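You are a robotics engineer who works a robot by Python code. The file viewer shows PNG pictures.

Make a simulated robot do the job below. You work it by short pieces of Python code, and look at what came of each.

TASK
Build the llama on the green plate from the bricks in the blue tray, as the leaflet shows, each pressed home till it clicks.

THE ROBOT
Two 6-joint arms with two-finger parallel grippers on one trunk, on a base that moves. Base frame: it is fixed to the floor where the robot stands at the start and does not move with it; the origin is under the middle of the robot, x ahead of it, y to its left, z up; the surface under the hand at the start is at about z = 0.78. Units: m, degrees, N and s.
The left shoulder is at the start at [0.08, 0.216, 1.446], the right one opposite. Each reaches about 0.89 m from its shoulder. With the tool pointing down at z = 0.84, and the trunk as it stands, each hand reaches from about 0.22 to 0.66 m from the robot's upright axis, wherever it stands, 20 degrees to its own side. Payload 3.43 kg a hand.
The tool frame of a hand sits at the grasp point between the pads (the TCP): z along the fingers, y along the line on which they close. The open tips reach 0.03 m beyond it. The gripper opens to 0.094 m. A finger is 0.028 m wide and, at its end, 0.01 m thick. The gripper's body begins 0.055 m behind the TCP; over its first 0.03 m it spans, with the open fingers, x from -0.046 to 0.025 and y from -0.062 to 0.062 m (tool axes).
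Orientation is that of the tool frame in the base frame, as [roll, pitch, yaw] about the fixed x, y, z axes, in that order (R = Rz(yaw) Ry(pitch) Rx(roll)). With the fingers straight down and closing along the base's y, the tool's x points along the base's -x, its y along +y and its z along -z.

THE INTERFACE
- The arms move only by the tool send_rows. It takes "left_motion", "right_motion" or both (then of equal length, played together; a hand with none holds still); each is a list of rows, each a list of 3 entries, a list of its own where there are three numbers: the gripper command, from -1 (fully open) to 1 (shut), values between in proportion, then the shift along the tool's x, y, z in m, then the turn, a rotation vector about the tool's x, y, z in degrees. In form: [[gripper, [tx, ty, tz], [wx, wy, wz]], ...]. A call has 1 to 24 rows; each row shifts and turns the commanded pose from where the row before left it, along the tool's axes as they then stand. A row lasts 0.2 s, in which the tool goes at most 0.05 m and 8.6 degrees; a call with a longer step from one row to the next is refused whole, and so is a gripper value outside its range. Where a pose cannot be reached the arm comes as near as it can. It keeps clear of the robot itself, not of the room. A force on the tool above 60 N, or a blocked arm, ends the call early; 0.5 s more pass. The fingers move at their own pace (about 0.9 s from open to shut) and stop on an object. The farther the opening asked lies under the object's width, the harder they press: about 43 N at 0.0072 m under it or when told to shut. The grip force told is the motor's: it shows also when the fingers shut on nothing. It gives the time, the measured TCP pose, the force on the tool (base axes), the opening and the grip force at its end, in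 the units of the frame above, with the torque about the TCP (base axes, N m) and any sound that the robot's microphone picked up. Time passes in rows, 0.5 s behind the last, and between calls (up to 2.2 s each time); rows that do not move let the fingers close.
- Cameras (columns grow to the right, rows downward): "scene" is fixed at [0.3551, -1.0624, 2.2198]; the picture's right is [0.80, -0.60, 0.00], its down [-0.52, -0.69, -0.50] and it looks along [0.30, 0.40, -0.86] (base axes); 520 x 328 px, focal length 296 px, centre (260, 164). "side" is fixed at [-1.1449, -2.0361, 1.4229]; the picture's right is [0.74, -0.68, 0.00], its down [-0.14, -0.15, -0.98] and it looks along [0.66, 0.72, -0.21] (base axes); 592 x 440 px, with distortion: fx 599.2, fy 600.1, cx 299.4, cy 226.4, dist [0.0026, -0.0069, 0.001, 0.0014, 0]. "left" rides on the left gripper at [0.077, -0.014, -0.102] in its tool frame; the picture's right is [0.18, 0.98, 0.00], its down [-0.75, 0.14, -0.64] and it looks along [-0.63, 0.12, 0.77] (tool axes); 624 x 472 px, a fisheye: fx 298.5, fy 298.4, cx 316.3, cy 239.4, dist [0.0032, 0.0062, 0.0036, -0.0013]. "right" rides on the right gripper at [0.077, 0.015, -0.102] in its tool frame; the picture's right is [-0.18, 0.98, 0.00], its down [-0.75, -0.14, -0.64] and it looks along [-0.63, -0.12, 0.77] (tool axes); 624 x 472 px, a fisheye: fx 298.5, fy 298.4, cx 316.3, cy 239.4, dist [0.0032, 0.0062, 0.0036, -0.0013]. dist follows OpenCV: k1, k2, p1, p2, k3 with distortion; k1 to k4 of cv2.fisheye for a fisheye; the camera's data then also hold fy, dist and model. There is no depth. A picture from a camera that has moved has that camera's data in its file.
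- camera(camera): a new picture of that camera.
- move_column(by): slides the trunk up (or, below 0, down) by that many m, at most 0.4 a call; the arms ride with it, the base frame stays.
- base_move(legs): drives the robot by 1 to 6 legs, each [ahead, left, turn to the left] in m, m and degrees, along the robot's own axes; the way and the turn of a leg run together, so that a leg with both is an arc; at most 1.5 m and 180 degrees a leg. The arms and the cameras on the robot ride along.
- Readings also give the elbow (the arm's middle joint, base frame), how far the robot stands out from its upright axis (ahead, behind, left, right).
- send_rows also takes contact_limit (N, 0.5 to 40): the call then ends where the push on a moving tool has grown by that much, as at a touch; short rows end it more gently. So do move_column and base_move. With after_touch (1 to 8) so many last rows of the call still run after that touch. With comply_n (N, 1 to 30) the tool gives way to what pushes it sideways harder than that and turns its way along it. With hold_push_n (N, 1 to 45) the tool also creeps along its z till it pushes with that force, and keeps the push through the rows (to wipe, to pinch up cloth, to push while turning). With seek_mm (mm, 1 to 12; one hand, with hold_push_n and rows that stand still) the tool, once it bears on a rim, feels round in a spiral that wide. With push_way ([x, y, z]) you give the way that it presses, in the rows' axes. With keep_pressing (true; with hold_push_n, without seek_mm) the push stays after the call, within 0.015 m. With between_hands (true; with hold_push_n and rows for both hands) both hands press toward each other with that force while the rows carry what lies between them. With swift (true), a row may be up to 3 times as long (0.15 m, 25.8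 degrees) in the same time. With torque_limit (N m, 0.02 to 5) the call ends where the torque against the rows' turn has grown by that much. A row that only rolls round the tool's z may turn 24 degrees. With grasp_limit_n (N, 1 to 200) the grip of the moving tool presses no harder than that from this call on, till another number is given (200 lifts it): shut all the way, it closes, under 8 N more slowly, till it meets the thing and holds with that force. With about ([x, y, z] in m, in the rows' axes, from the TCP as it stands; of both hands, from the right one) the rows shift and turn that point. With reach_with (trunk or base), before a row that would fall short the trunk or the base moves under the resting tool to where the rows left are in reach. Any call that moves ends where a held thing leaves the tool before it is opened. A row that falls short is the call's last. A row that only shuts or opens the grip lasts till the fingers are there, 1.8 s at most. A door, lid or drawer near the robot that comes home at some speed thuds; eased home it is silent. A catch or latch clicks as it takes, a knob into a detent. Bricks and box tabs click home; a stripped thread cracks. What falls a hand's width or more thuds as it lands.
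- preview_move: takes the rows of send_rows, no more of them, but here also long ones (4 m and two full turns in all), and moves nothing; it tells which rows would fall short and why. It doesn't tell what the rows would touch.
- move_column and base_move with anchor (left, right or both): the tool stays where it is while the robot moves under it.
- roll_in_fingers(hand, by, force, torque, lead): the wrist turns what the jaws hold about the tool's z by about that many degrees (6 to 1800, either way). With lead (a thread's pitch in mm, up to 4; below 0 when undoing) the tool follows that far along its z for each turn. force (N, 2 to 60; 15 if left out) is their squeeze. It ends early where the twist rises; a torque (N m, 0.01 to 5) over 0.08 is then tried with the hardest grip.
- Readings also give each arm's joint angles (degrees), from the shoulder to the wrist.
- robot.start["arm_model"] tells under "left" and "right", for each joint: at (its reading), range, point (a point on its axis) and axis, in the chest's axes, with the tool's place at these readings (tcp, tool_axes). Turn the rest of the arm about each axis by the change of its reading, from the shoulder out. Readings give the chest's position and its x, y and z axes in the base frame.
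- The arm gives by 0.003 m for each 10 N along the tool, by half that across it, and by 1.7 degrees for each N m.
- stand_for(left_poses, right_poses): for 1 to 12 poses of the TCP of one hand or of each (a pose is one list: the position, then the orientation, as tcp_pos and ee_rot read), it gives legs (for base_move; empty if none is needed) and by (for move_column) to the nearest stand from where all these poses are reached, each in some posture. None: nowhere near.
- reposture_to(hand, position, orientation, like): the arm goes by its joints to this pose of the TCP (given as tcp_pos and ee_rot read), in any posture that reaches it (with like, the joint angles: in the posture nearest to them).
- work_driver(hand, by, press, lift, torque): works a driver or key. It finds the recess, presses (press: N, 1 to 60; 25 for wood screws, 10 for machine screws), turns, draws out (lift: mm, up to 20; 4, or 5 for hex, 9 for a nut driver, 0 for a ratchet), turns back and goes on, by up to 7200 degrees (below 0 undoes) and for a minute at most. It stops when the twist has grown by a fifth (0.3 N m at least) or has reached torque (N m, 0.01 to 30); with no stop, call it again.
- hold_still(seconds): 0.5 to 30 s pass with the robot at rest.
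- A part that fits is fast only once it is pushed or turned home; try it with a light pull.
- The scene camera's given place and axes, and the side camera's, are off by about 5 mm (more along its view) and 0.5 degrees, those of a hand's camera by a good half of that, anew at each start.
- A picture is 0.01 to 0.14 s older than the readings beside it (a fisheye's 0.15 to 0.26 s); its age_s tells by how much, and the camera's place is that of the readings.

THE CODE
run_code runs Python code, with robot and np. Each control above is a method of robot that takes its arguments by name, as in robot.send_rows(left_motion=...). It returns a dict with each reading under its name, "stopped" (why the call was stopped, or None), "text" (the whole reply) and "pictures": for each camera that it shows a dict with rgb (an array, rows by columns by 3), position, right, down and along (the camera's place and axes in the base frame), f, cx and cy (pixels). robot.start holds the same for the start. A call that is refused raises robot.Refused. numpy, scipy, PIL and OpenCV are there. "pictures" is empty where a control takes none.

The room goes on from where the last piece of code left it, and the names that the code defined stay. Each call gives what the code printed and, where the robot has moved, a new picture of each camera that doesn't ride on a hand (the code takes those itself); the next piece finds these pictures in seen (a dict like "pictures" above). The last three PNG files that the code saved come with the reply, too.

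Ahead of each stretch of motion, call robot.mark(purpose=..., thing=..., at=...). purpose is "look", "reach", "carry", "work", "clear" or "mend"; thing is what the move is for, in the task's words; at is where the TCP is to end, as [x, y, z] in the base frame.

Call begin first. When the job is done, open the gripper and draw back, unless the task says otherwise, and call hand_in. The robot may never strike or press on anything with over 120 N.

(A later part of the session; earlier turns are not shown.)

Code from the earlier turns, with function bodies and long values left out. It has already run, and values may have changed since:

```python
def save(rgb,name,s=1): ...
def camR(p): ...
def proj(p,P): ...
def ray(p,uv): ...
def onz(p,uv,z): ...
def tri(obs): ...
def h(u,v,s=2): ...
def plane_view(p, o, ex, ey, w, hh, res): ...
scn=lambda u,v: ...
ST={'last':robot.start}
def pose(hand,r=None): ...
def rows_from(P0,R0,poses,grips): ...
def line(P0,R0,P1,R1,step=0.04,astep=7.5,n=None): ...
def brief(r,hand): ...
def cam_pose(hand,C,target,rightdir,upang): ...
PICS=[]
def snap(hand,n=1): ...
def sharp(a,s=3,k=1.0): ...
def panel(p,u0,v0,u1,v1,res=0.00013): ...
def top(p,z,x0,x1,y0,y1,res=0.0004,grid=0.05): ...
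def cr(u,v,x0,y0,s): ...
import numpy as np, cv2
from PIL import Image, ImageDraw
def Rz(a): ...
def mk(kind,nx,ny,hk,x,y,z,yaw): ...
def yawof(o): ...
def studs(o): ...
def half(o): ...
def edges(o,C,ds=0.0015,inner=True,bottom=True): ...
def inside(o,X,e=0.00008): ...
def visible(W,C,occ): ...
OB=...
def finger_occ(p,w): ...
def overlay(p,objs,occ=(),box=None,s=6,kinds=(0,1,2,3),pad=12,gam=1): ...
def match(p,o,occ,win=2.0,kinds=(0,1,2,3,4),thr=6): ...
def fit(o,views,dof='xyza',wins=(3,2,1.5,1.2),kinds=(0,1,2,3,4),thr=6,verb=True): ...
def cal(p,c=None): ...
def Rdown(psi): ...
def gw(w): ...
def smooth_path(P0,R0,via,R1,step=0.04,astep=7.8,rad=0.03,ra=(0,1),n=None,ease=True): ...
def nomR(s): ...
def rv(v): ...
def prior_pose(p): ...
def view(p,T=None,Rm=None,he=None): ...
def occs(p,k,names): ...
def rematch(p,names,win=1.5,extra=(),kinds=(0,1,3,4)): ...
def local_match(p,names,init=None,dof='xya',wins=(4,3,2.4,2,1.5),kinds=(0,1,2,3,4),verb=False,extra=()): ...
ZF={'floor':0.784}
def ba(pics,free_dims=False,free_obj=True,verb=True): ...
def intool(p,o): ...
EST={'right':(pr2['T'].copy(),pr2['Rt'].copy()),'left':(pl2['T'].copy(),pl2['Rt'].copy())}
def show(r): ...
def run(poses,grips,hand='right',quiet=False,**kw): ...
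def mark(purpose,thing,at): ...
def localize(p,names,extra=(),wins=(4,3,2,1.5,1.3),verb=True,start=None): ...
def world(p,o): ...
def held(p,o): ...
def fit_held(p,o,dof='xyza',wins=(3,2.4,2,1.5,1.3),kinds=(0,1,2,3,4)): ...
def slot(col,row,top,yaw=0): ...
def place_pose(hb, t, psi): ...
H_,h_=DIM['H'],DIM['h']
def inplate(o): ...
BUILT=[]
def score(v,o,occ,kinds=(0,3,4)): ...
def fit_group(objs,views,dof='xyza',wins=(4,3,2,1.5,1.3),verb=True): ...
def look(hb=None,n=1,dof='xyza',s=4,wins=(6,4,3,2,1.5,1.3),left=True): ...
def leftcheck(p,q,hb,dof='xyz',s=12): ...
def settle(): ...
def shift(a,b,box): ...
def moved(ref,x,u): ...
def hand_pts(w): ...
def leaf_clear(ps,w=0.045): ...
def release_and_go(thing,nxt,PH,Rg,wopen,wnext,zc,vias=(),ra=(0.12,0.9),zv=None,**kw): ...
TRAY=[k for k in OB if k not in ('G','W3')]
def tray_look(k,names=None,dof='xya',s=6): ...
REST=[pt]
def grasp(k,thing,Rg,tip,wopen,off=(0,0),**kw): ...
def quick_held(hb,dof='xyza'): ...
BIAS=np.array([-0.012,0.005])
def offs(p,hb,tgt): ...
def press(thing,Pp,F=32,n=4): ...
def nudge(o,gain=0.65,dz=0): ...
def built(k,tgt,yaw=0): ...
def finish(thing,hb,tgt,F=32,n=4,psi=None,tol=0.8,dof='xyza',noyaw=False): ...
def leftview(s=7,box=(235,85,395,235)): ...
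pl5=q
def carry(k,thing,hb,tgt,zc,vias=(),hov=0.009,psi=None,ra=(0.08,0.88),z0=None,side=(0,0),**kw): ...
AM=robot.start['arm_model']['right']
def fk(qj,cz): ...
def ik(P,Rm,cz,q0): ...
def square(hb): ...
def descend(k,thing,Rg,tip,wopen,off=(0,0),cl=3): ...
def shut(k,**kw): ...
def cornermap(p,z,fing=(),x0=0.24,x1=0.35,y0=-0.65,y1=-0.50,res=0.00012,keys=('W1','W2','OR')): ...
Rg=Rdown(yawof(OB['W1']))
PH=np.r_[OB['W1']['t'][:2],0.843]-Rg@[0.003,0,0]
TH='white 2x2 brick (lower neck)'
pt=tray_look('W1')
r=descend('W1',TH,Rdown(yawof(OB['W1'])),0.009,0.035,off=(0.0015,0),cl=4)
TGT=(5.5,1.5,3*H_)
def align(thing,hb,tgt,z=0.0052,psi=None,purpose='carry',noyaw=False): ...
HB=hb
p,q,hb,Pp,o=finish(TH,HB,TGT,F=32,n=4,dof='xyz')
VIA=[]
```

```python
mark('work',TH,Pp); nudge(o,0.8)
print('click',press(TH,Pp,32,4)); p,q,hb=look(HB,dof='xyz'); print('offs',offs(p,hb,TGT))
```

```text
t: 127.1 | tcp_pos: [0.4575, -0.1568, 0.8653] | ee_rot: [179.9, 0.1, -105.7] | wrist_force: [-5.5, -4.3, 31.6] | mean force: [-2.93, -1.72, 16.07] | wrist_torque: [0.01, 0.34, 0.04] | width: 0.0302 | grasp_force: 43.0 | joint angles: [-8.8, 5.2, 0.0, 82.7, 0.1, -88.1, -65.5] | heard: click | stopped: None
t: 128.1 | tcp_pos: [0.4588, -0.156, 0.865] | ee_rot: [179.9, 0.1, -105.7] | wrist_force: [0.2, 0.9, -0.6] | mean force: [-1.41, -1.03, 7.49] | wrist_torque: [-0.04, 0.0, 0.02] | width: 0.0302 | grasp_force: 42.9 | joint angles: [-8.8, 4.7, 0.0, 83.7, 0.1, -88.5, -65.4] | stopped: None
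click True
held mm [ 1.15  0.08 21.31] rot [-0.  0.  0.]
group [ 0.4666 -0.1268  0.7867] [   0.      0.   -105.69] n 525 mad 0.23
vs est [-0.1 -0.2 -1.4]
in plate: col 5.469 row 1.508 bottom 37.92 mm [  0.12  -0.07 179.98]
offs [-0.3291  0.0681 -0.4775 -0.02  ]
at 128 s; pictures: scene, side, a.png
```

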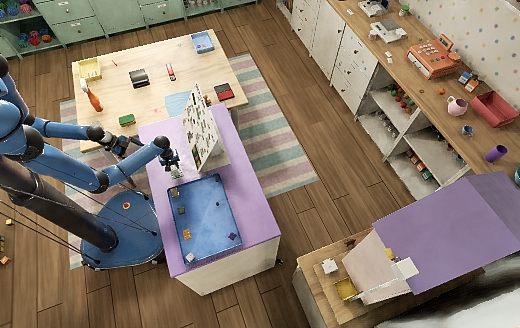

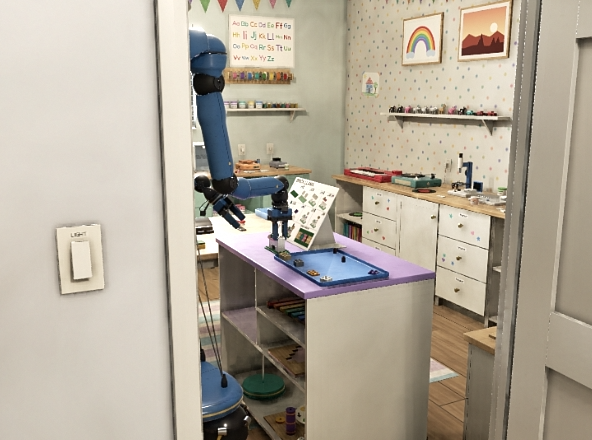

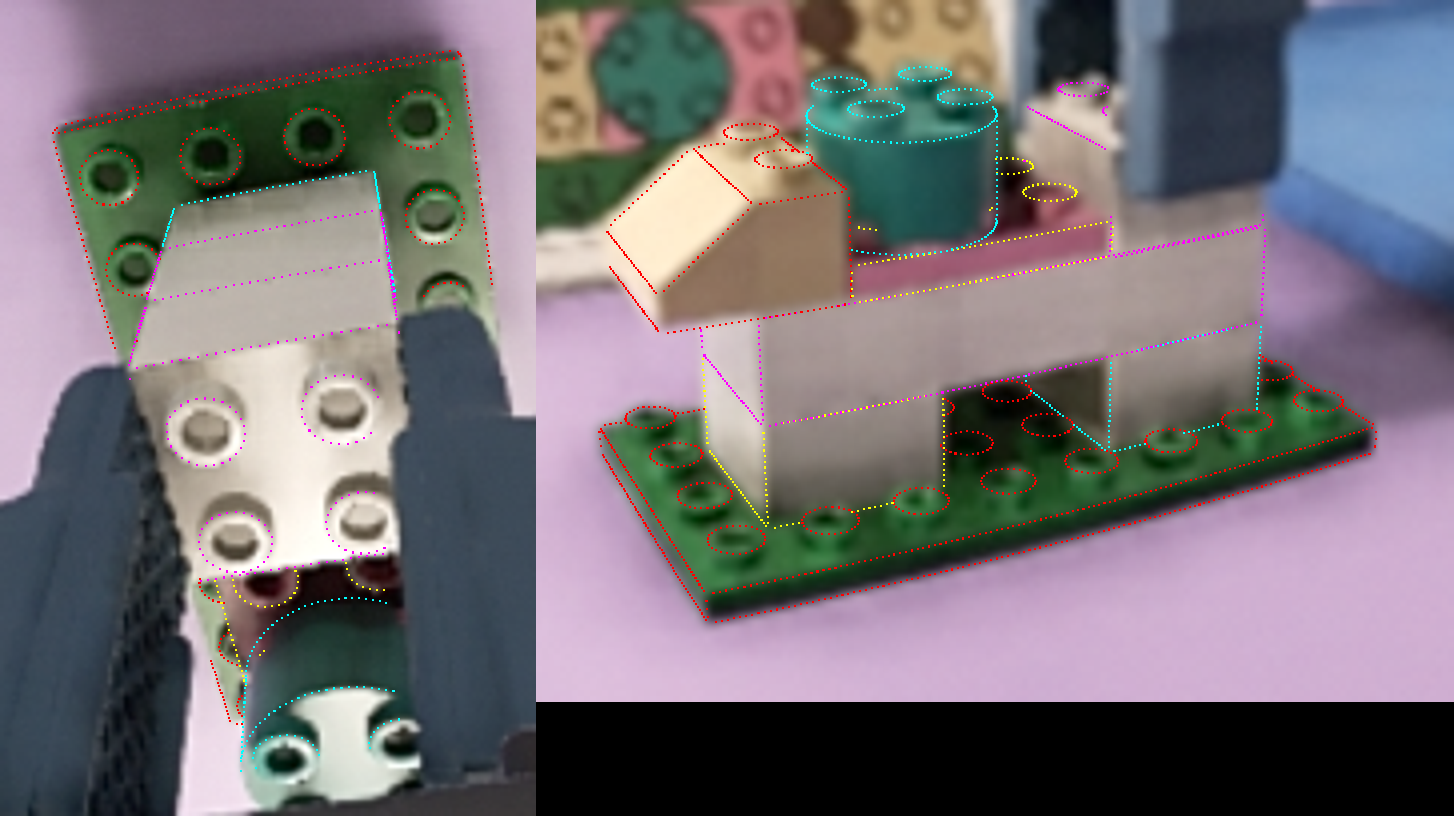

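```python
built('W1',TGT)
fg=[(OB['PU']['t'],Rdown(yawof(OB['PU'])+a),0.037,c) for a,c in ((0,(0,255,0)),(90,(255,255,0)))]
save(np.hstack([cornermap(REST[1],z,fg,0.46,0.57,-0.71,-0.60,0.00015,keys=('PU',)) for z in (0.797,0.7835)]),'a.png')
for cz in (1.35,1.34,1.33,1.32): print(cz,ik(np.r_[OB['PU']['t'][:2],0.813],Rdown(22.8),cz,[45,30,0,50,0,-80,-60]))
for cz in (1.40,1.41,1.42):
    print(cz,'E2',ik(np.r_[OB['E2']['t'][:2],0.821],Rdown(60),cz,[15,30,0,50,0,-80,-60]),'top',ik(np.r_[slot(5,1,0)[0][:2],0.96],Rdown(-15),cz,[-10,5,0,90,0,-100,0]))
AMr=AM; AM=robot.start['arm_model']['left']; print(ik(*pose('left'),1.325,ST['last']['left_joint angles'])); AM=AMr
```

```text
1.35 [ 45.0699  54.2812   0.      14.2178   0.0019 -68.5159 -67.865 ]
1.34 [ 45.0698  49.4177  -0.      26.2061   0.0019 -75.6407 -67.8656]
1.33 [ 45.0697  47.5967   0.      31.7104   0.0019 -79.3239 -67.8659]
1.32 [ 45.0697  46.4153   0.      35.8703   0.0019 -82.3025 -67.8661]
1.4 E2 [ 12.659   35.0013  -0.      43.6649   0.0092 -78.6833 -72.6566] top [ -10.2982    7.2144    0.      111.4034    0.0136 -118.6328   25.3044]
1.41 E2 [ 12.659   36.0667  -0.      39.8493   0.0093 -75.9332 -72.6566] top [ -10.2984    6.6424   -0.      110.2089    0.0135 -116.8663   25.3043]
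1.42 E2 [ 12.6589  37.4714  -0.      35.3365   0.0094 -72.825  -72.6567] top [ -10.2986    6.118     0.      108.9683    0.0135 -115.1012   25.3043]
[-40.6155 -22.5056   0.     136.3597   1.1628 -69.7251 -12.2032]
at 128 s; pictures: a.png
```

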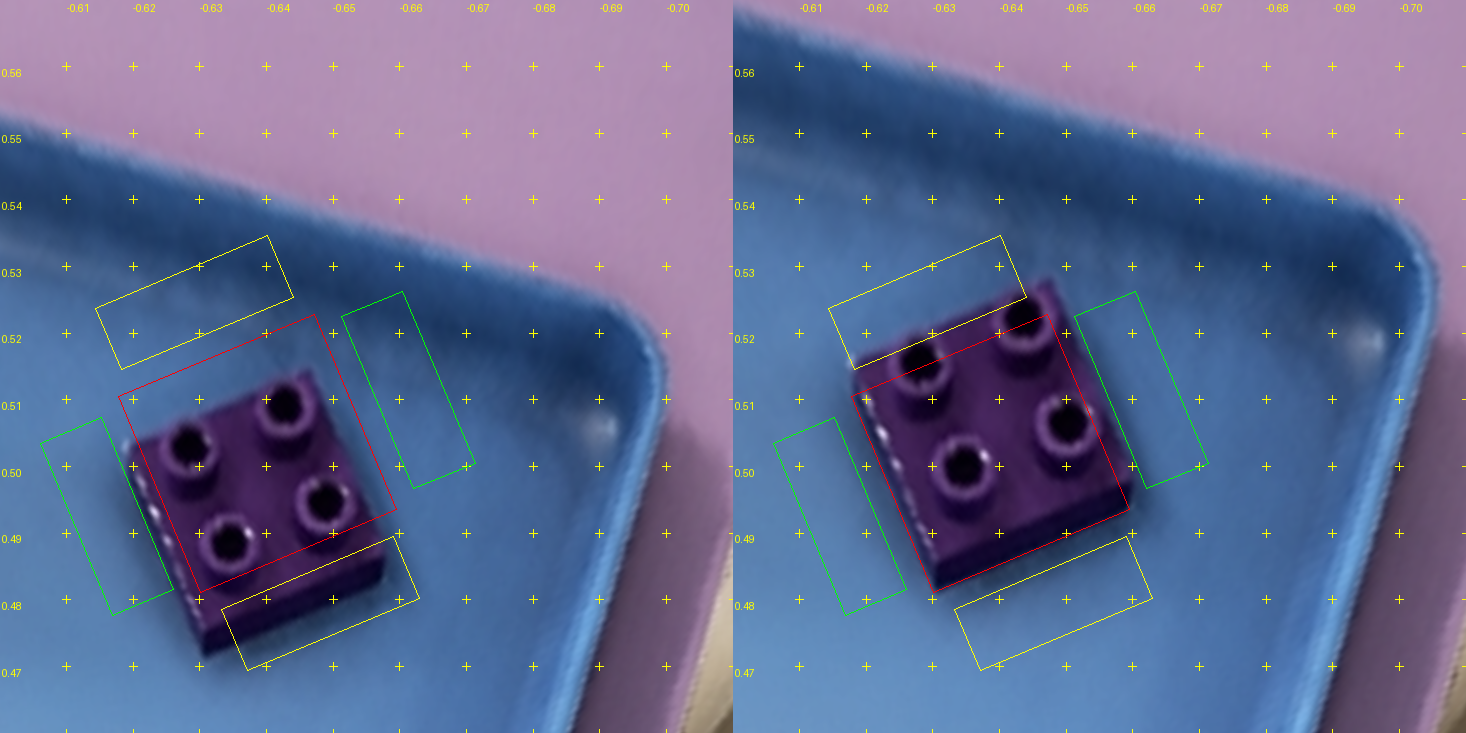

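```python
Rg=Rdown(yawof(OB['PU'])); PH=np.r_[OB['PU']['t'][:2],0.848]-Rg@[-0.0025,0,0]
P0,R0=EST['right']; ps=smooth_path(P0,R0,[np.r_[P0[:2],0.905],PH+[0,0,0.145]],Rg,rad=0.025,ra=(0.07,0.97))
print(len(ps),leaf_clear(ps)); pv=robot.preview_move(right_motion=rows_from(P0,R0,ps,[0]*len(ps)))['text']; assert pv.startswith('every row'),pv
mark('clear',TH,P0); run([(P0,R0)],gw(0.041),quiet=True)
TH='purple 2x2 plate (collar)'; mark('reach',TH,PH)
r=run(ps,[gw(0.041)]*3+[gw(0.037)]*(len(ps)-3)); assert not r['stopped'] and abs(r['right_tcp_pos'][2]-0.994)<0.006
r=robot.move_column(by=-0.145,anchor='left'); ST['last']=r; print(r['text']); EST['right']=(PH,Rg); settle()
pt=tray_look('PU',['PU']); REST.append(pt); q=leftview()
```

```text
15 0.088
t: 132.4 | tcp_pos: [0.4991, -0.638, 0.9956] | ee_rot: [-179.9, 0.3, -157.0] | wrist_force: [-1.0, 0.3, -1.0] | wrist_torque: [-0.02, 0.01, -0.04] | width: 0.0373 | grasp_force: 0.0 | joint angles: [45.3, 43.7, 0.0, 46.3, 0.2, -89.8, -68.3] | stopped: None
t: 135.1
left_tcp_pos: [0.3383, -0.0109, 0.9239]
left_ee_rot: [169.8, 43.2, 123.2]
left_wrist_force: [0.9, 0.0, -0.5]
left_wrist_torque: [0.0, -0.02, 0.01]
left_width: 0.0941
left_grasp_force: 0.1
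left_joint angles: [-40.8, -22.8, 0.0, 135.7, 0.9, -68.7, -11.9]
left_elbow: [-0.0012, 0.2846, 0.9806]
right_tcp_pos: [0.4999, -0.6387, 0.8513]
right_ee_rot: [-179.9, 0.3, -157.0]
right_wrist_force: [0.8, -0.8, -0.6]
right_wrist_torque: [0.05, -0.06, -0.01]
right_width: 0.0373
right_grasp_force: 0.1
right_joint angles: [45.3, 43.6, 0.0, 46.6, 0.1, -90.0, -68.3]
right_elbow: [0.2743, -0.4101, 1.093]
trunk travel left (down, up): [-0.661, 0.179]
robot x, y, heading: [-0.0009, 0.0008, 0.1]
stands out: [0.553, 0.332, 0.362, 0.693]
chest position: [0.001, -0.0004, 1.3301]
chest axes: [[1.0, 0.0, -0.0002], [0.0, 1.0, 0.0001], [0.0002, -0.0001, 1.0]]
['PU']
loc right [ 0.4983 -0.6393  0.8517] [-179.89    0.2  -156.99] vs read [-1.  -0.4  0.3] [ 0.01  0.02 -0.01] vs est [-1.4  0.3  3.7] n 223 mad 0.24
t [ 0.502  -0.6386  0.7894] rpy [ 0.    0.   23.02] n 222 mad 0.21
moved mm [0. 0. 0.] in tool [-3.5 -0.7 62.3]
at 136 s; pictures: scene, side, a.png, l.png
```

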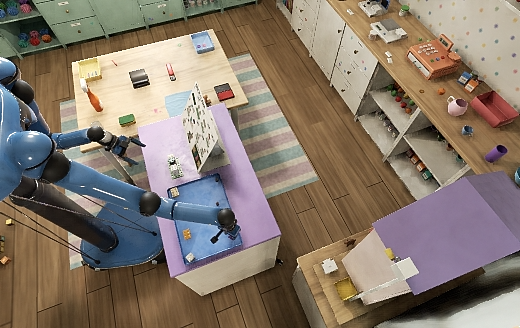

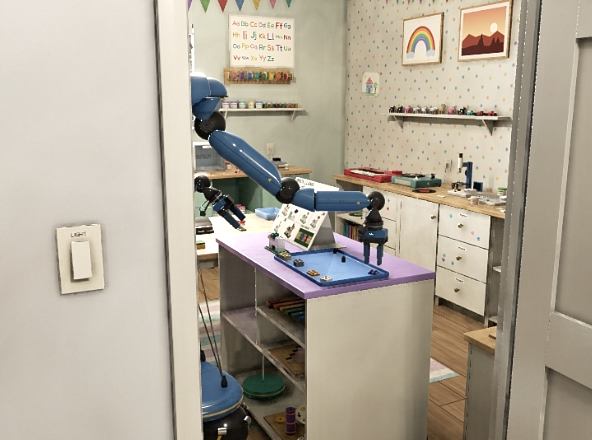

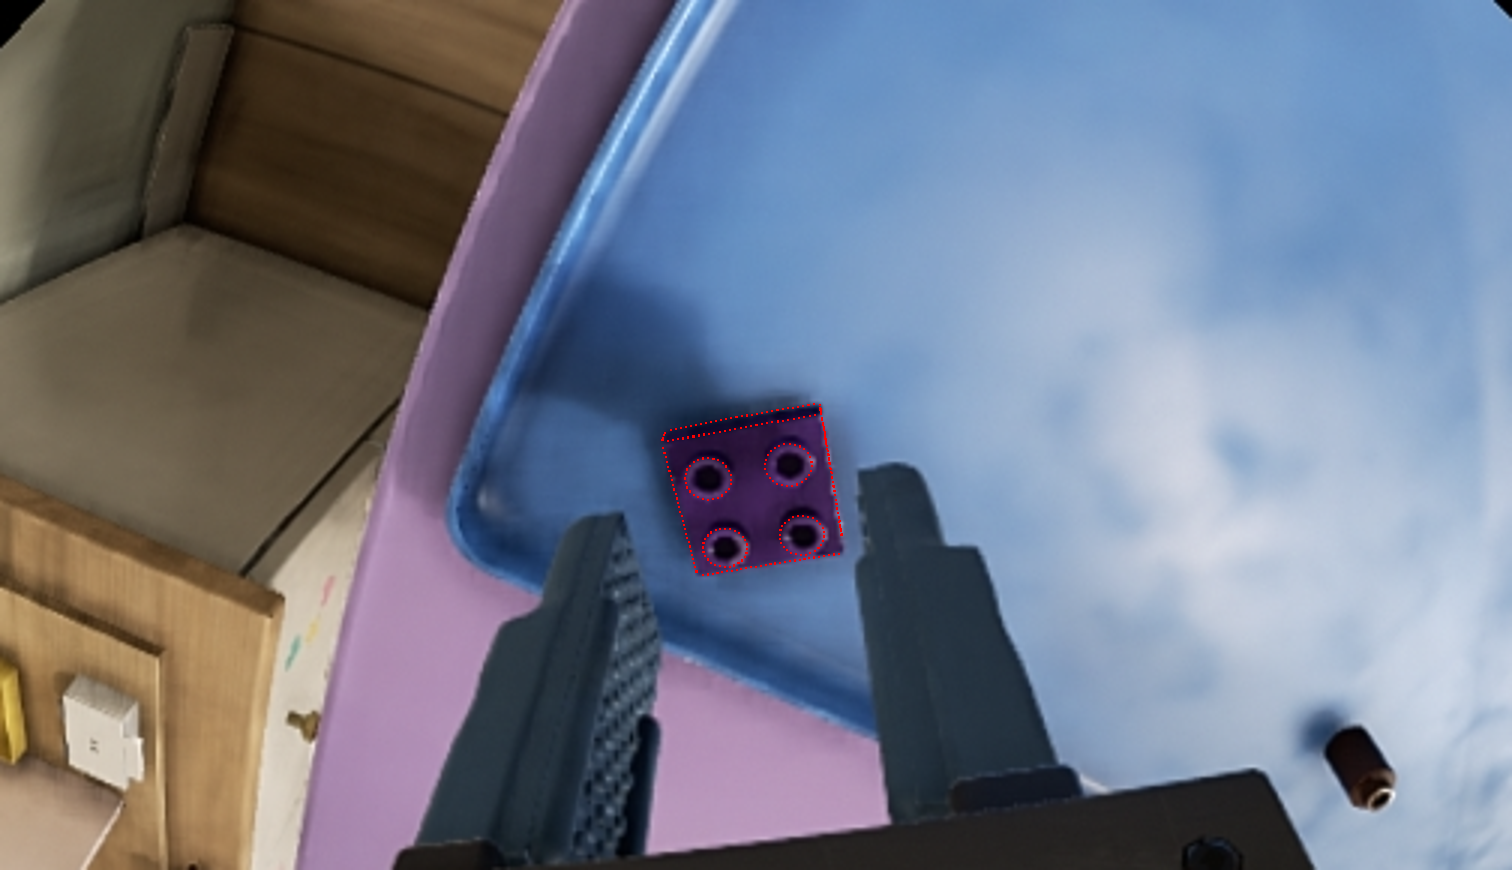

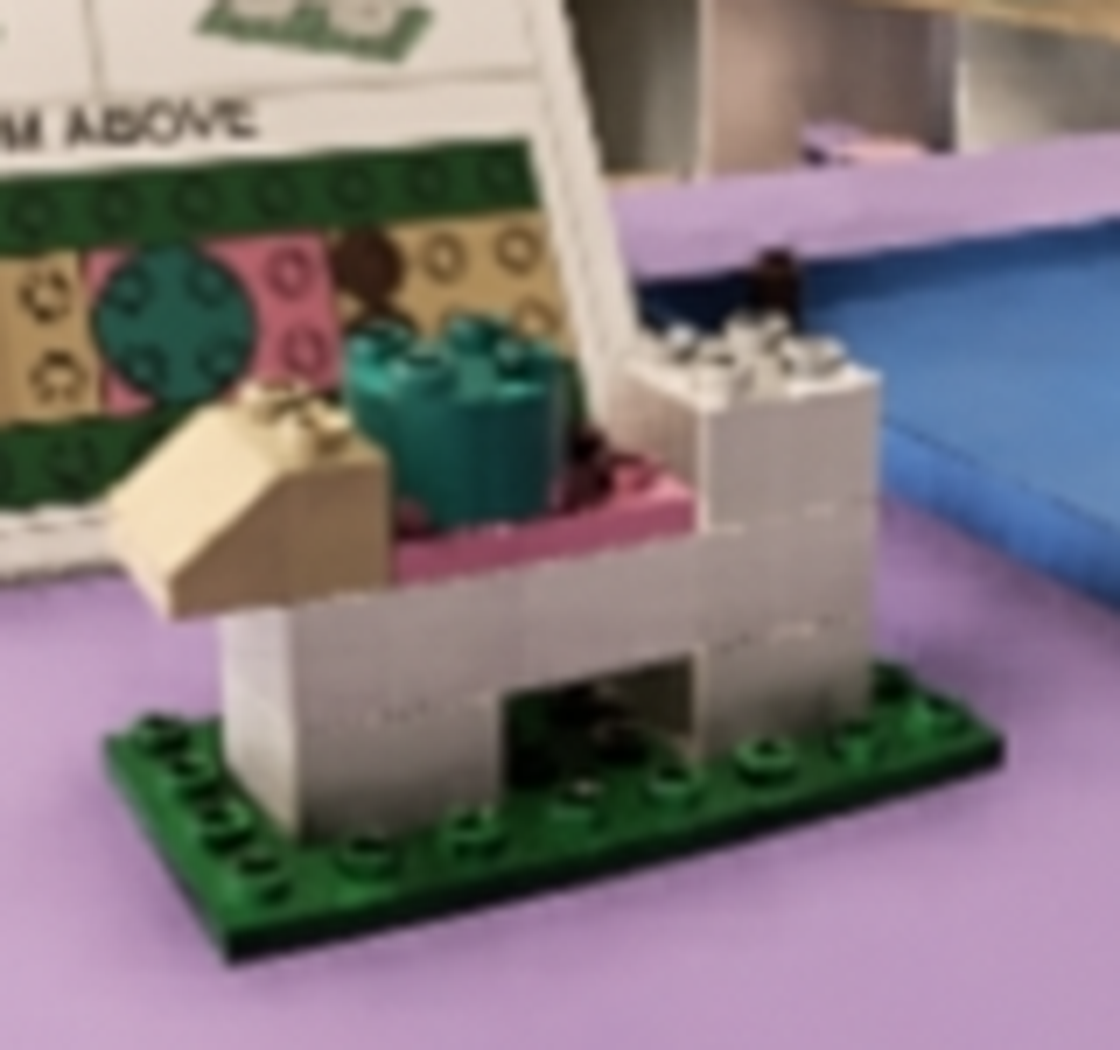

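```python
localize(pt,['PU','E1']); EST['right']=(pt['T'],pt['Rt'])
r=descend('PU',TH,Rdown(yawof(OB['PU'])),0.0008,0.037,off=(-0.0025,0)); settle()
pt=tray_look('PU',['PU','E1']); print(pt['T'][2]-ZF['floor'],ST['last']['text'].split('\n')[9:14])
```

```text
loc right [ 0.4983 -0.6393  0.8517] [-179.89    0.2  -156.98] vs read [-1.  -0.4  0.3] [ 0.01  0.02 -0.  ] vs est [0. 0. 0.] n 226 mad 0.25
t: 137.7 | tcp_pos: [0.5017, -0.6386, 0.8147] | ee_rot: [-179.9, 0.3, -157.0] | wrist_force: [-0.2, -1.2, 2.0] | wrist_torque: [0.03, 0.03, -0.03] | width: 0.0372 | grasp_force: 0.0 | joint angles: [45.2, 46.5, 0.0, 34.2, 0.1, -80.4, -68.2] | stopped: None
['PU', 'E1']
loc right [ 0.5003 -0.6391  0.8133] [-179.85    0.32 -157.  ] vs read [-1.1 -0.4 -0.7] [-0.   -0.   -0.01] vs est [ 0.6  0.5 -0.6] n 181 mad 0.2
t [ 0.502  -0.6386  0.7894] rpy [ 0.   0.  23.2] n 180 mad 0.17
moved mm [ 0. -0.  0.] in tool [-1.6 -0.1 23.9]
0.030014874973412375 ['left_elbow: [0.0019, 0.283, 0.9816]', 'right_tcp_pos: [0.5017, -0.6386, 0.8146]', 'right_ee_rot: [-179.9, 0.3, -157.0]', 'right_wrist_force: [0.3, -1.3, 2.3]', 'right_mean force: [0.57, -0.74, 2.33]']
at 138 s; pictures: scene, side, a.png
```

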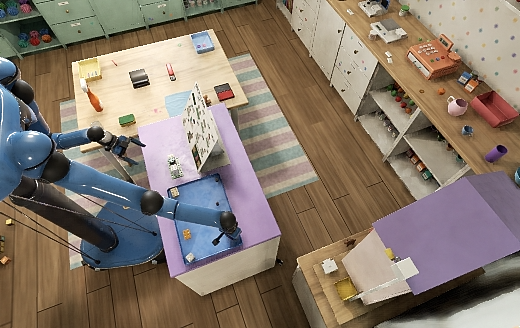

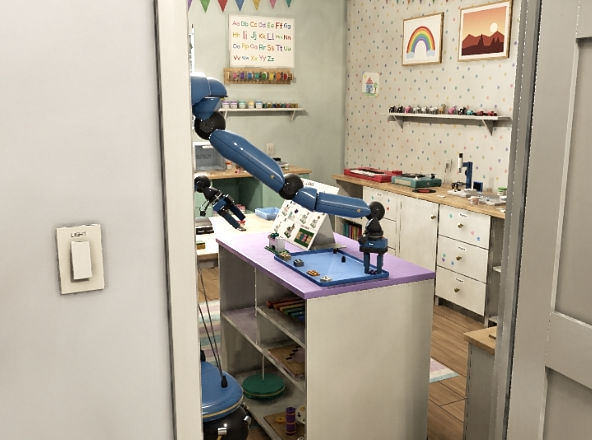

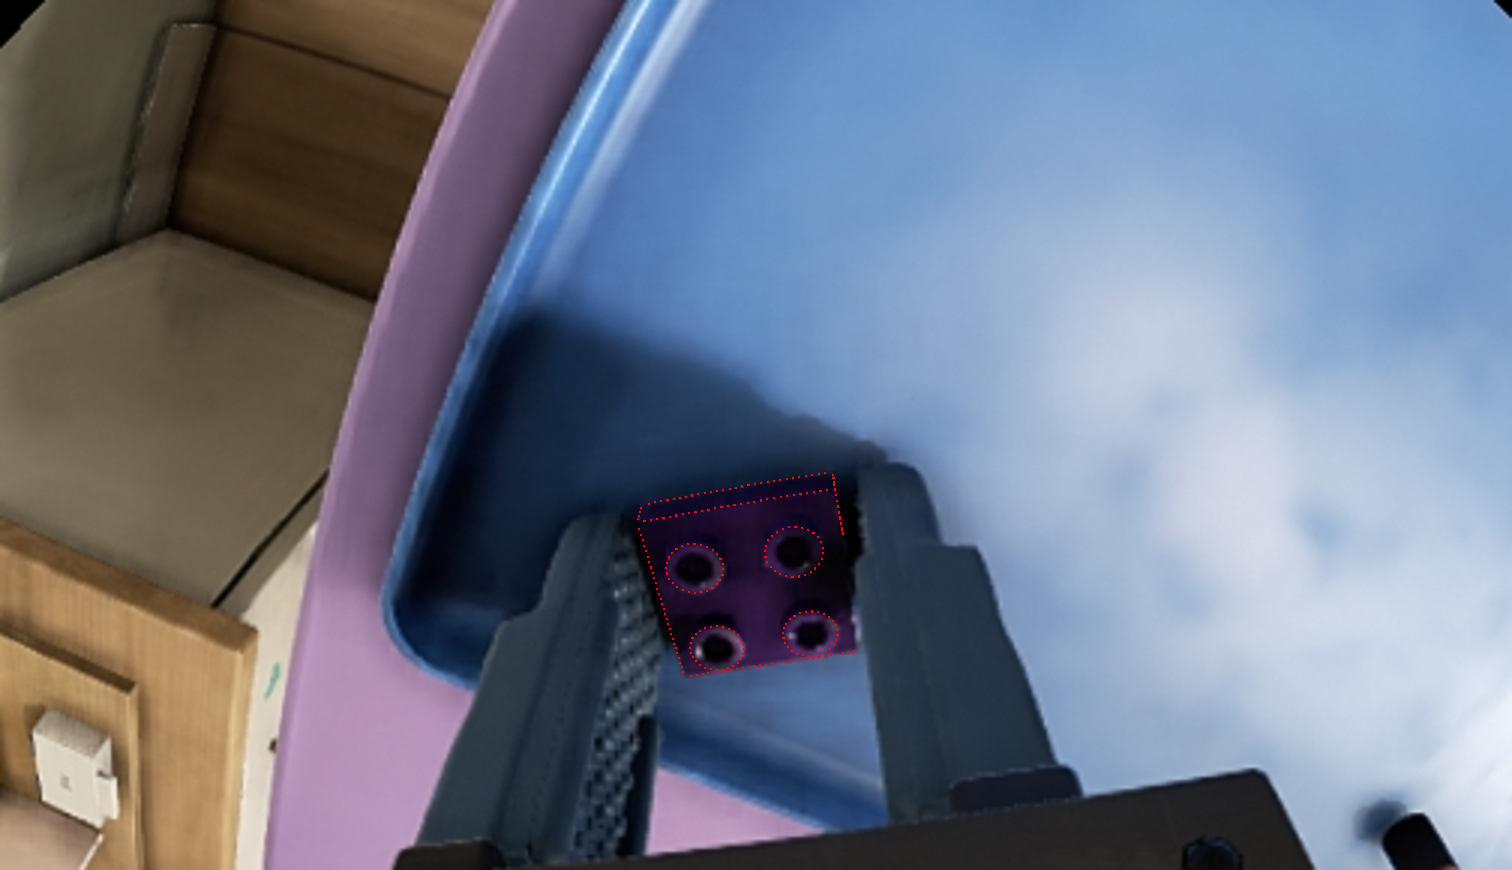

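```python
P,Rg=EST['right']; EST['right']=(P-[0,0,0.001],Rg); P2=P+[0,0,0.0007]
mark('reach',TH,P2); r=run([(P2,Rg)]*2,[gw(0.037),1])
assert 0.027<r['right_width']<0.033
HB,pg=quick_held(square(held(pt,OB['PU'])),'xyz'); TGT=(5.5,1.5,3*H_+h_)
if np.linalg.norm(HB['t']-[-0.0016,0,0.024])>0.002: HB=dict(HB,t=np.array([-0.0016,0,0.024]))
Pp,Rp=place_pose(HB,slot(*TGT)[0],yawof(OB['G'])+180); Ph=Pp+[0,0,0.011]
mark('carry',TH,Ph)
r=robot.move_column(by=0.095,anchor='left'); ST['last']=r; show(r); assert abs(r['right_tcp_pos'][2]-0.91)<0.005
EST['right']=(P2+[0,0,0.095],Rg); TRAY.remove('PU')
ps=smooth_path(*EST['right'],[np.r_[Ph[:2],0.909],Ph],Rp,rad=0.025,ra=(0,0.88))
print(len(ps),leaf_clear(ps)); pv=robot.preview_move(right_motion=rows_from(*EST['right'],ps,[1]*len(ps)))['text']; assert pv.startswith('every row'),pv
run(ps,1,quiet=True); show(settle())
p,q,hb=look(HB,dof='xyz'); o=offs(p,hb,TGT); print('offs',o); _=fit_held(p,hb,'xyzrpa',wins=(1.5,1.3))
```

```text
t: 138.8 | tcp_pos: [0.5015, -0.6384, 0.815] | ee_rot: [180.0, 0.3, -157.0] | wrist_force: [-0.3, -0.4, 0.6] | wrist_torque: [0.01, 0.02, 0.01] | width: 0.0307 | grasp_force: 42.8 | joint angles: [45.1, 46.4, 0.0, 34.6, 0.1, -80.7, -68.2] | stopped: None
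held mm [-2.24 -0.01 24.19] rot [0. 0. 0.]
t: 140.9 | tcp_pos: [0.5008, -0.638, 0.9096] | ee_rot: [-179.9, 0.2, -157.0] | wrist_force: [0.1, 0.0, -0.3] | wrist_torque: [0.0, -0.02, -0.02] | width: 0.0307 | grasp_force: 42.6 | joint angles: [45.1, 46.7, 0.0, 33.8, 0.1, -80.3, -68.2] | stopped: None
15 0.083
t: 144.9 | tcp_pos: [0.4594, -0.1592, 0.8841] | ee_rot: [179.8, -0.4, -105.9] | wrist_force: [1.0, -0.4, 0.4] | mean force: [-0.19, -0.12, 0.01] | wrist_torque: [-0.02, -0.02, 0.05] | width: 0.0307 | grasp_force: 42.9 | joint angles: [-8.7, 4.6, 0.0, 96.0, -0.3, -101.0, -65.5] | stopped: None
held mm [-2.77 -0.34 24.68] rot [-0.  0.  0.]
group [ 0.4653 -0.1275  0.7876] [   0.      0.   -105.66] n 620 mad 0.21
vs est [ 1.1  0.4 -2.6]
in plate: col 5.365 row 1.639 bottom 65.49 mm [  0.11   0.18 179.88]
offs [-2.0013  2.1665  7.8916 -0.12  ]
held mm [-2.47 -0.27 24.19] rot [0.57 0.85 0.11]
at 145 s; pictures: scene, side, a.png
```

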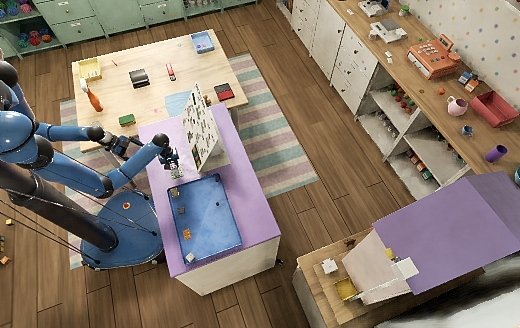

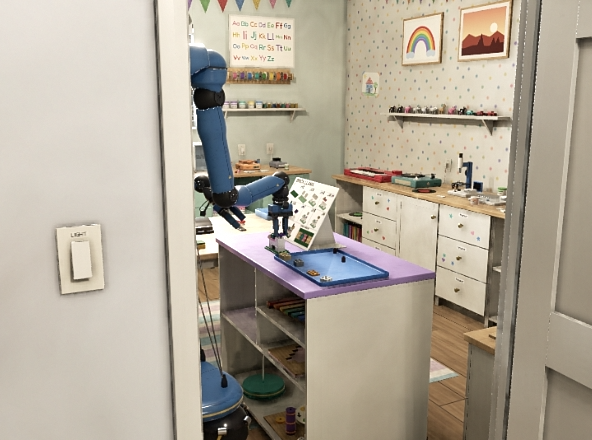

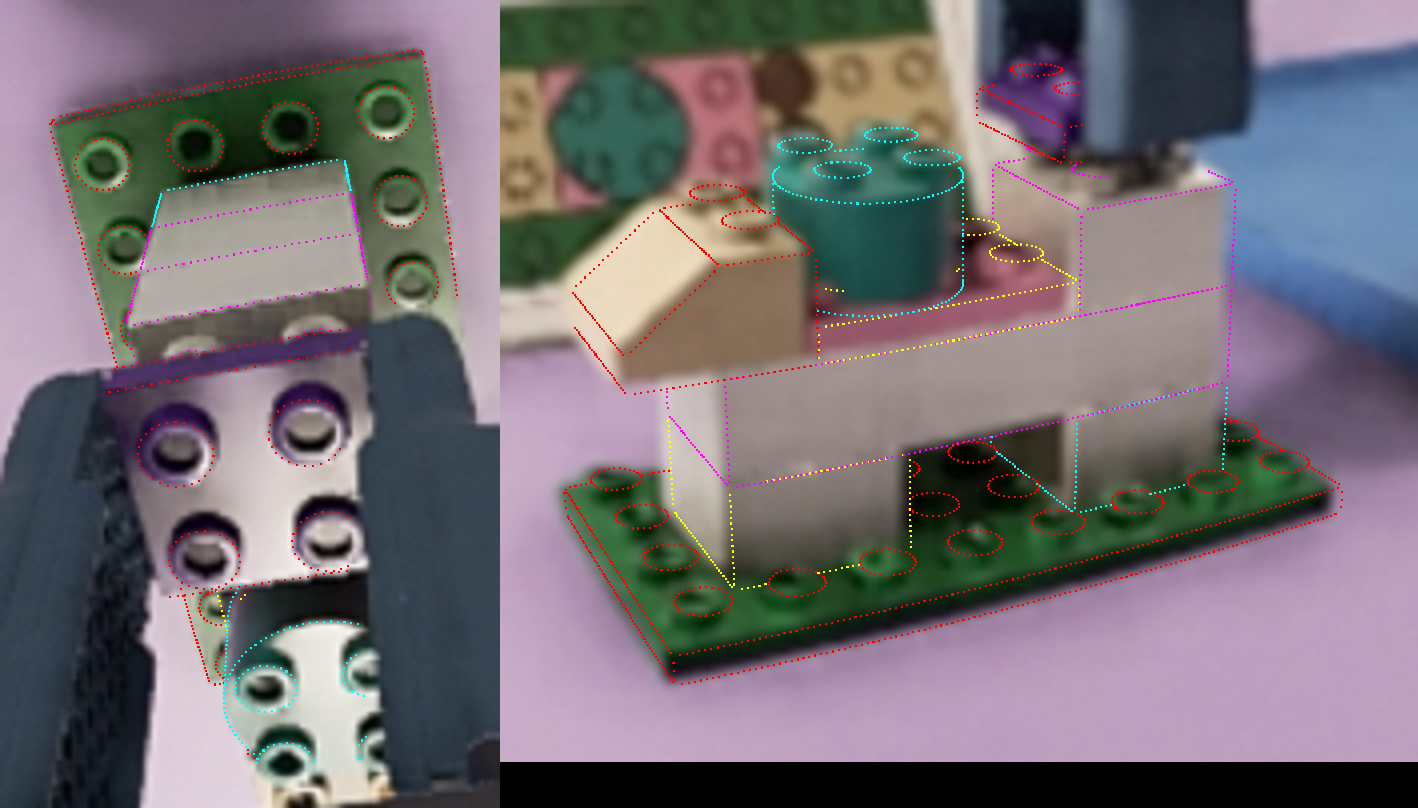

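```python
HB=dict(hb,t=np.array([-0.0023,0.00005,0.024])); h2=fit_held(p,HB,'xy',wins=(1.5,1.3)); HB=dict(HB,t=np.array([h2['t'][0],h2['t'][1]*0.4,0.024]))
localize(q,['G','GY']+BUILT,extra=finger_occ(view(p),0.03),start=(pl5['T'],pl5['Rt'])); pl5=q
p,q,hb,Pp,o=finish(TH,HB,TGT,F=30,n=4,dof=None,tol=1.0)
```

```text
held mm [-2.48  0.04 24.  ] rot [-0.  0.  0.]
loc left [ 0.3381 -0.0132  0.9215] [169.9   43.35 123.12] vs read [ 0.2 -1.7 -1.6] [-0.17  0.03 -0.08] vs est [ 0.8 -1.2 -1.9] n 1498 mad 0.32
F [0.11, 0.08, 0.07]
group [ 0.4668 -0.1267  0.7871] [   0.     0.  -105.7] n 623 mad 0.22
vs est [2.7 2.  0.8]
in plate: col 5.414 row 1.553 bottom 63.97 mm [  0.19   0.33 179.88]
offs [-1.2149  0.7906  6.3724 -0.12  ]
NOT PRESSED
at 146 s; pictures: scene, side, a.png
```

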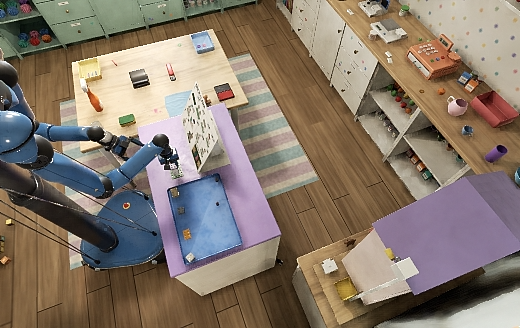

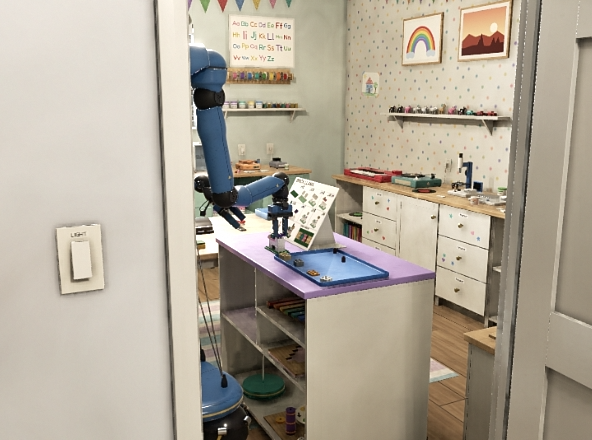

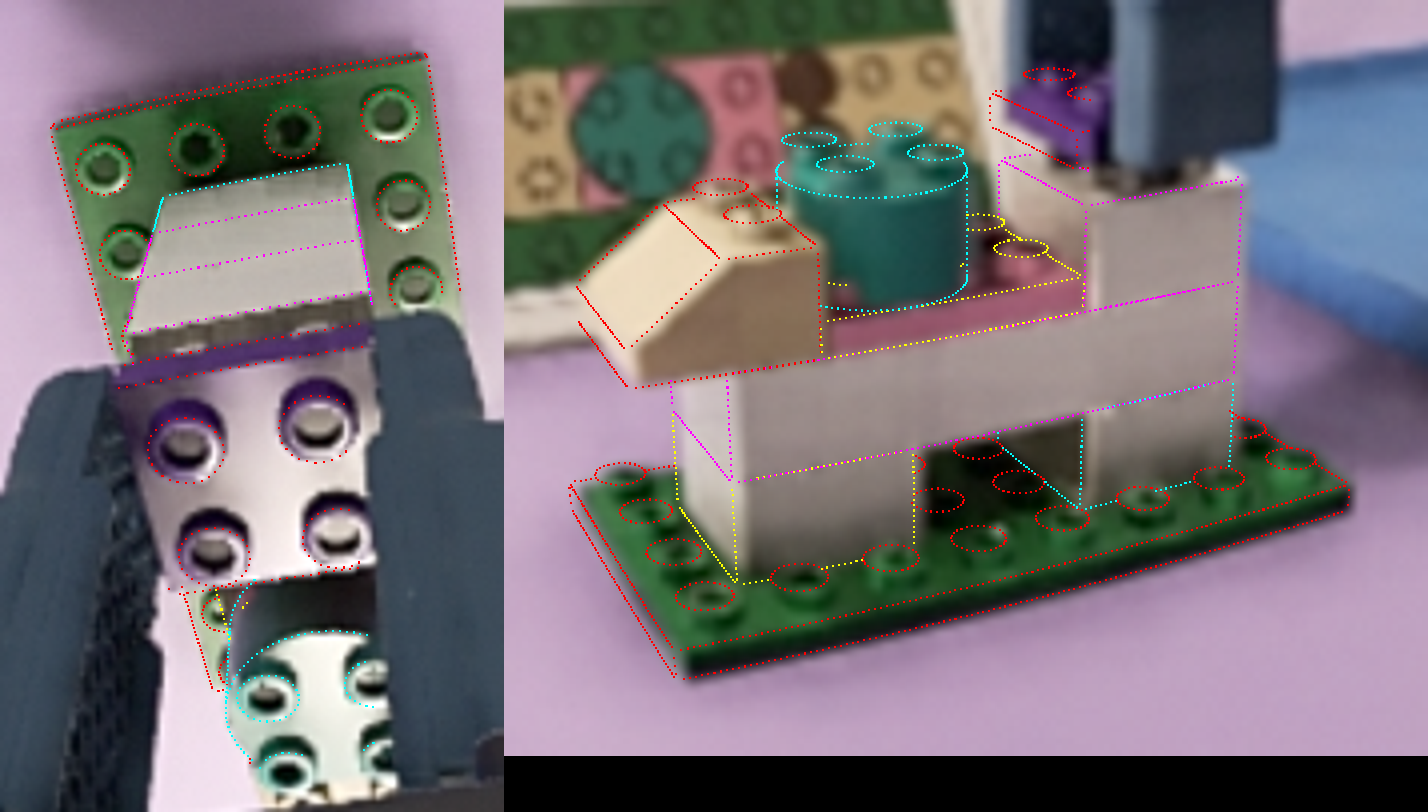

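```python
def left_fit(p,q,hb,s=12,box=None):
    q['T'],q['Rt']=pl5['T'],pl5['Rt']; fo=finger_occ(view(p),p['w']); w_=world(p,hb); objs=[OB[k] for k in ['G']+BUILT]
    g=fit_group(objs,[(view(q),fo+[w_])],'xyza',verb=False); Rr=objs[0]['R']@g[0]['R'].T
    q['T']=Rr@(q['T']-g[0]['t'])+objs[0]['t']; q['Rt']=Rr@q['Rt']; v=view(q); u=proj(v,w_['t']).astype(int)
    box=box or (u[0]-35,u[1]-45,u[0]+35,u[1]+20); x0,y0,x1,y1=box
    a=overlay(v,objs+[w_],[],box=box,s=s,gam=0.8)[::-1,::-1]; b=np.array(Image.fromarray(q['rgb'][y0:y1,x0:x1][::-1,::-1]).resize(a.shape[1::-1],Image.BICUBIC))
    save(np.hstack([a,b]),'b.png')
left_fit(p,q,HB)
print(ST['last']['text'])
RP=[y for y in PICS if y['hand']=='right']
print(shift(RP[-2],RP[-1],(275,95,345,135)))
save(overlay(view(p),[OB[k] for k in ['G']+BUILT]+[world(p,HB)],box=(255,120,365,230),s=10),'a.png')
```

```text
t: 145.8
left_tcp_pos: [0.3367, -0.011, 0.9234]
left_ee_rot: [169.8, 43.1, 123.1]
left_wrist_force: [0.7, -0.2, 0.3]
left_mean force: [0.2, -0.19, 0.02]
left_wrist_torque: [-0.02, 0.01, -0.01]
left_width: 0.0941
left_grasp_force: 0.0
left_joint angles: [-40.8, -24.8, 0.0, 119.5, 1.1, -50.6, -12.3]
left_elbow: [-0.0086, 0.293, 1.079]
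right_tcp_pos: [0.4588, -0.1591, 0.8827]
right_ee_rot: [179.8, -0.4, -105.9]
right_wrist_force: [1.7, 0.2, 0.0]
right_mean force: [0.11, 0.08, 0.07]
right_wrist_torque: [0.01, -0.04, -0.01]
right_width: 0.0307
right_grasp_force: 43.0
right_joint angles: [-8.7, 4.3, 0.0, 95.9, -0.3, -100.6, -65.5]
right_elbow: [0.1468, -0.2041, 1.0662]
trunk travel left (down, up): [-0.756, 0.084]
robot x, y, heading: [-0.0009, 0.0008, 0.1]
stands out: [0.512, 0.332, 0.366, 0.304]
chest position: [-0.0004, 0.0008, 1.4256]
chest axes: [[1.0, 0.0, -0.0002], [0.0, 1.0, 0.0], [0.0002, 0.0, 1.0]]
[-1.57  1.91]
at 146 s; pictures: b.png, a.png
```

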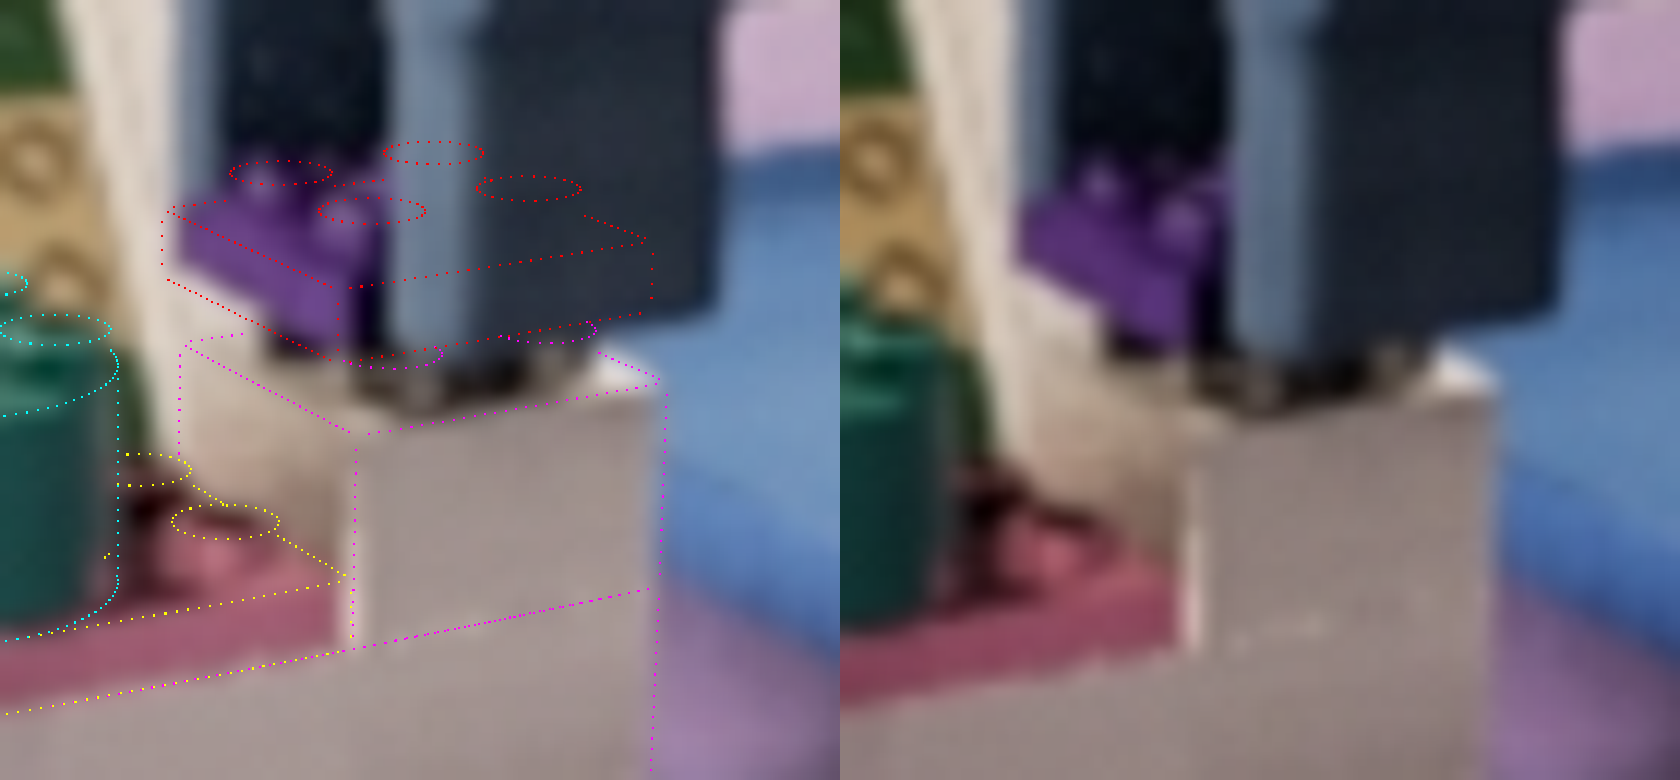

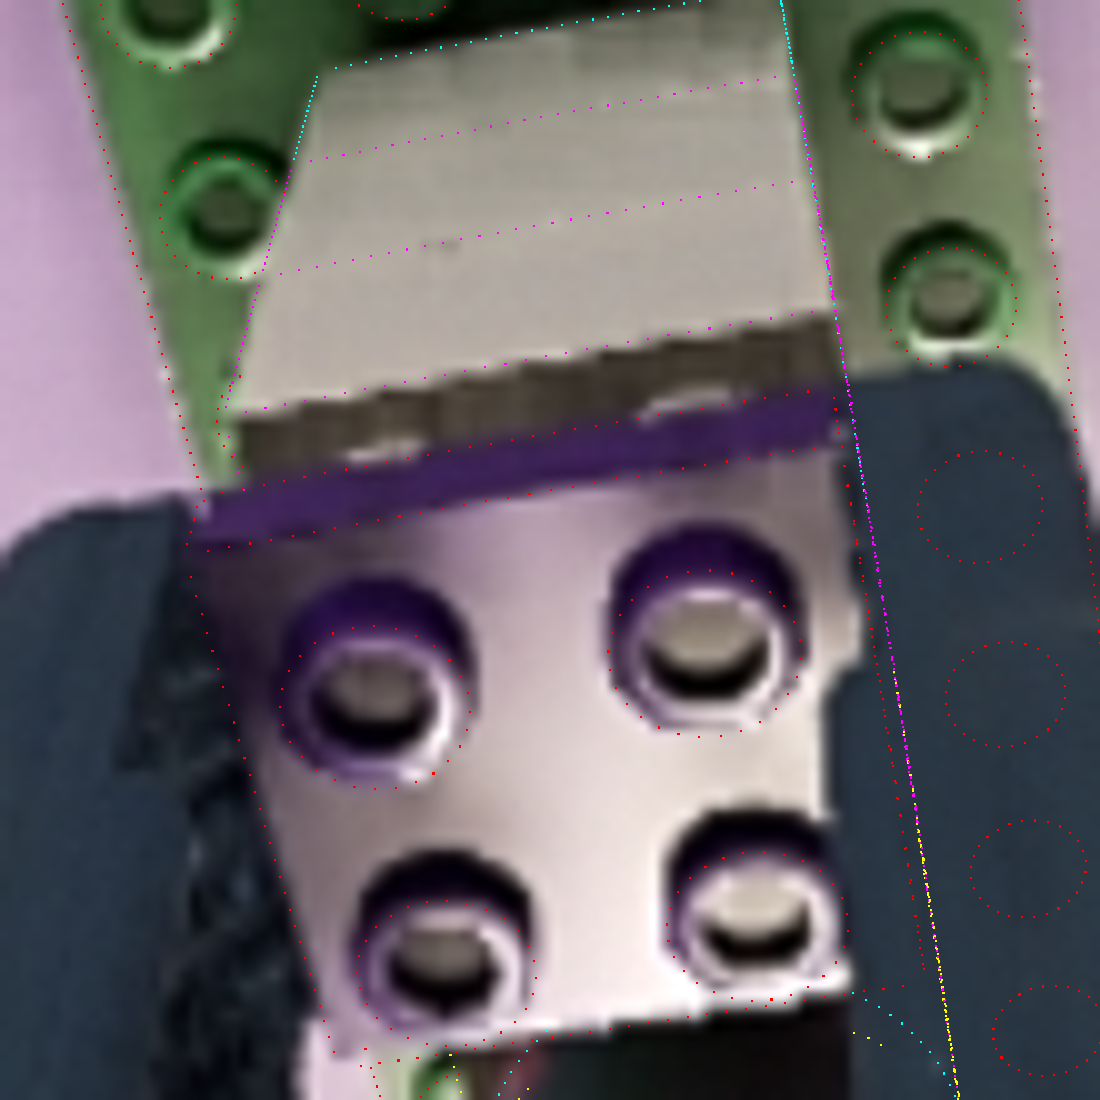

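```python
mark('carry',TH,Pp); nudge(np.array([-0.8,0.6]),1,dz=-1.2); print(settle()['right_mean force'])
p,q,hb=look(HB,dof=None); o=offs(p,hb,TGT); print('offs',o)
if abs(o[0]+0.3)<0.6 and abs(o[1])<0.55:
    print('click',press(TH,Pp,30,4)); p,q,hb=look(HB,dof=None); print('offs',offs(p,hb,TGT))
left_fit(p,q,HB)
```

```text
[-0.15, 0.2, 0.09]
group [ 0.4671 -0.1268  0.7857] [   0.     0.  -105.7] n 606 mad 0.23
vs est [-0.7 -0.5  0. ]
in plate: col 5.504 row 1.466 bottom 62.81 mm [  0.21   0.36 179.83]
offs [ 0.2203 -0.6044  5.2058 -0.17  ]
at 147 s; pictures: scene, side, a.png, b.png
```

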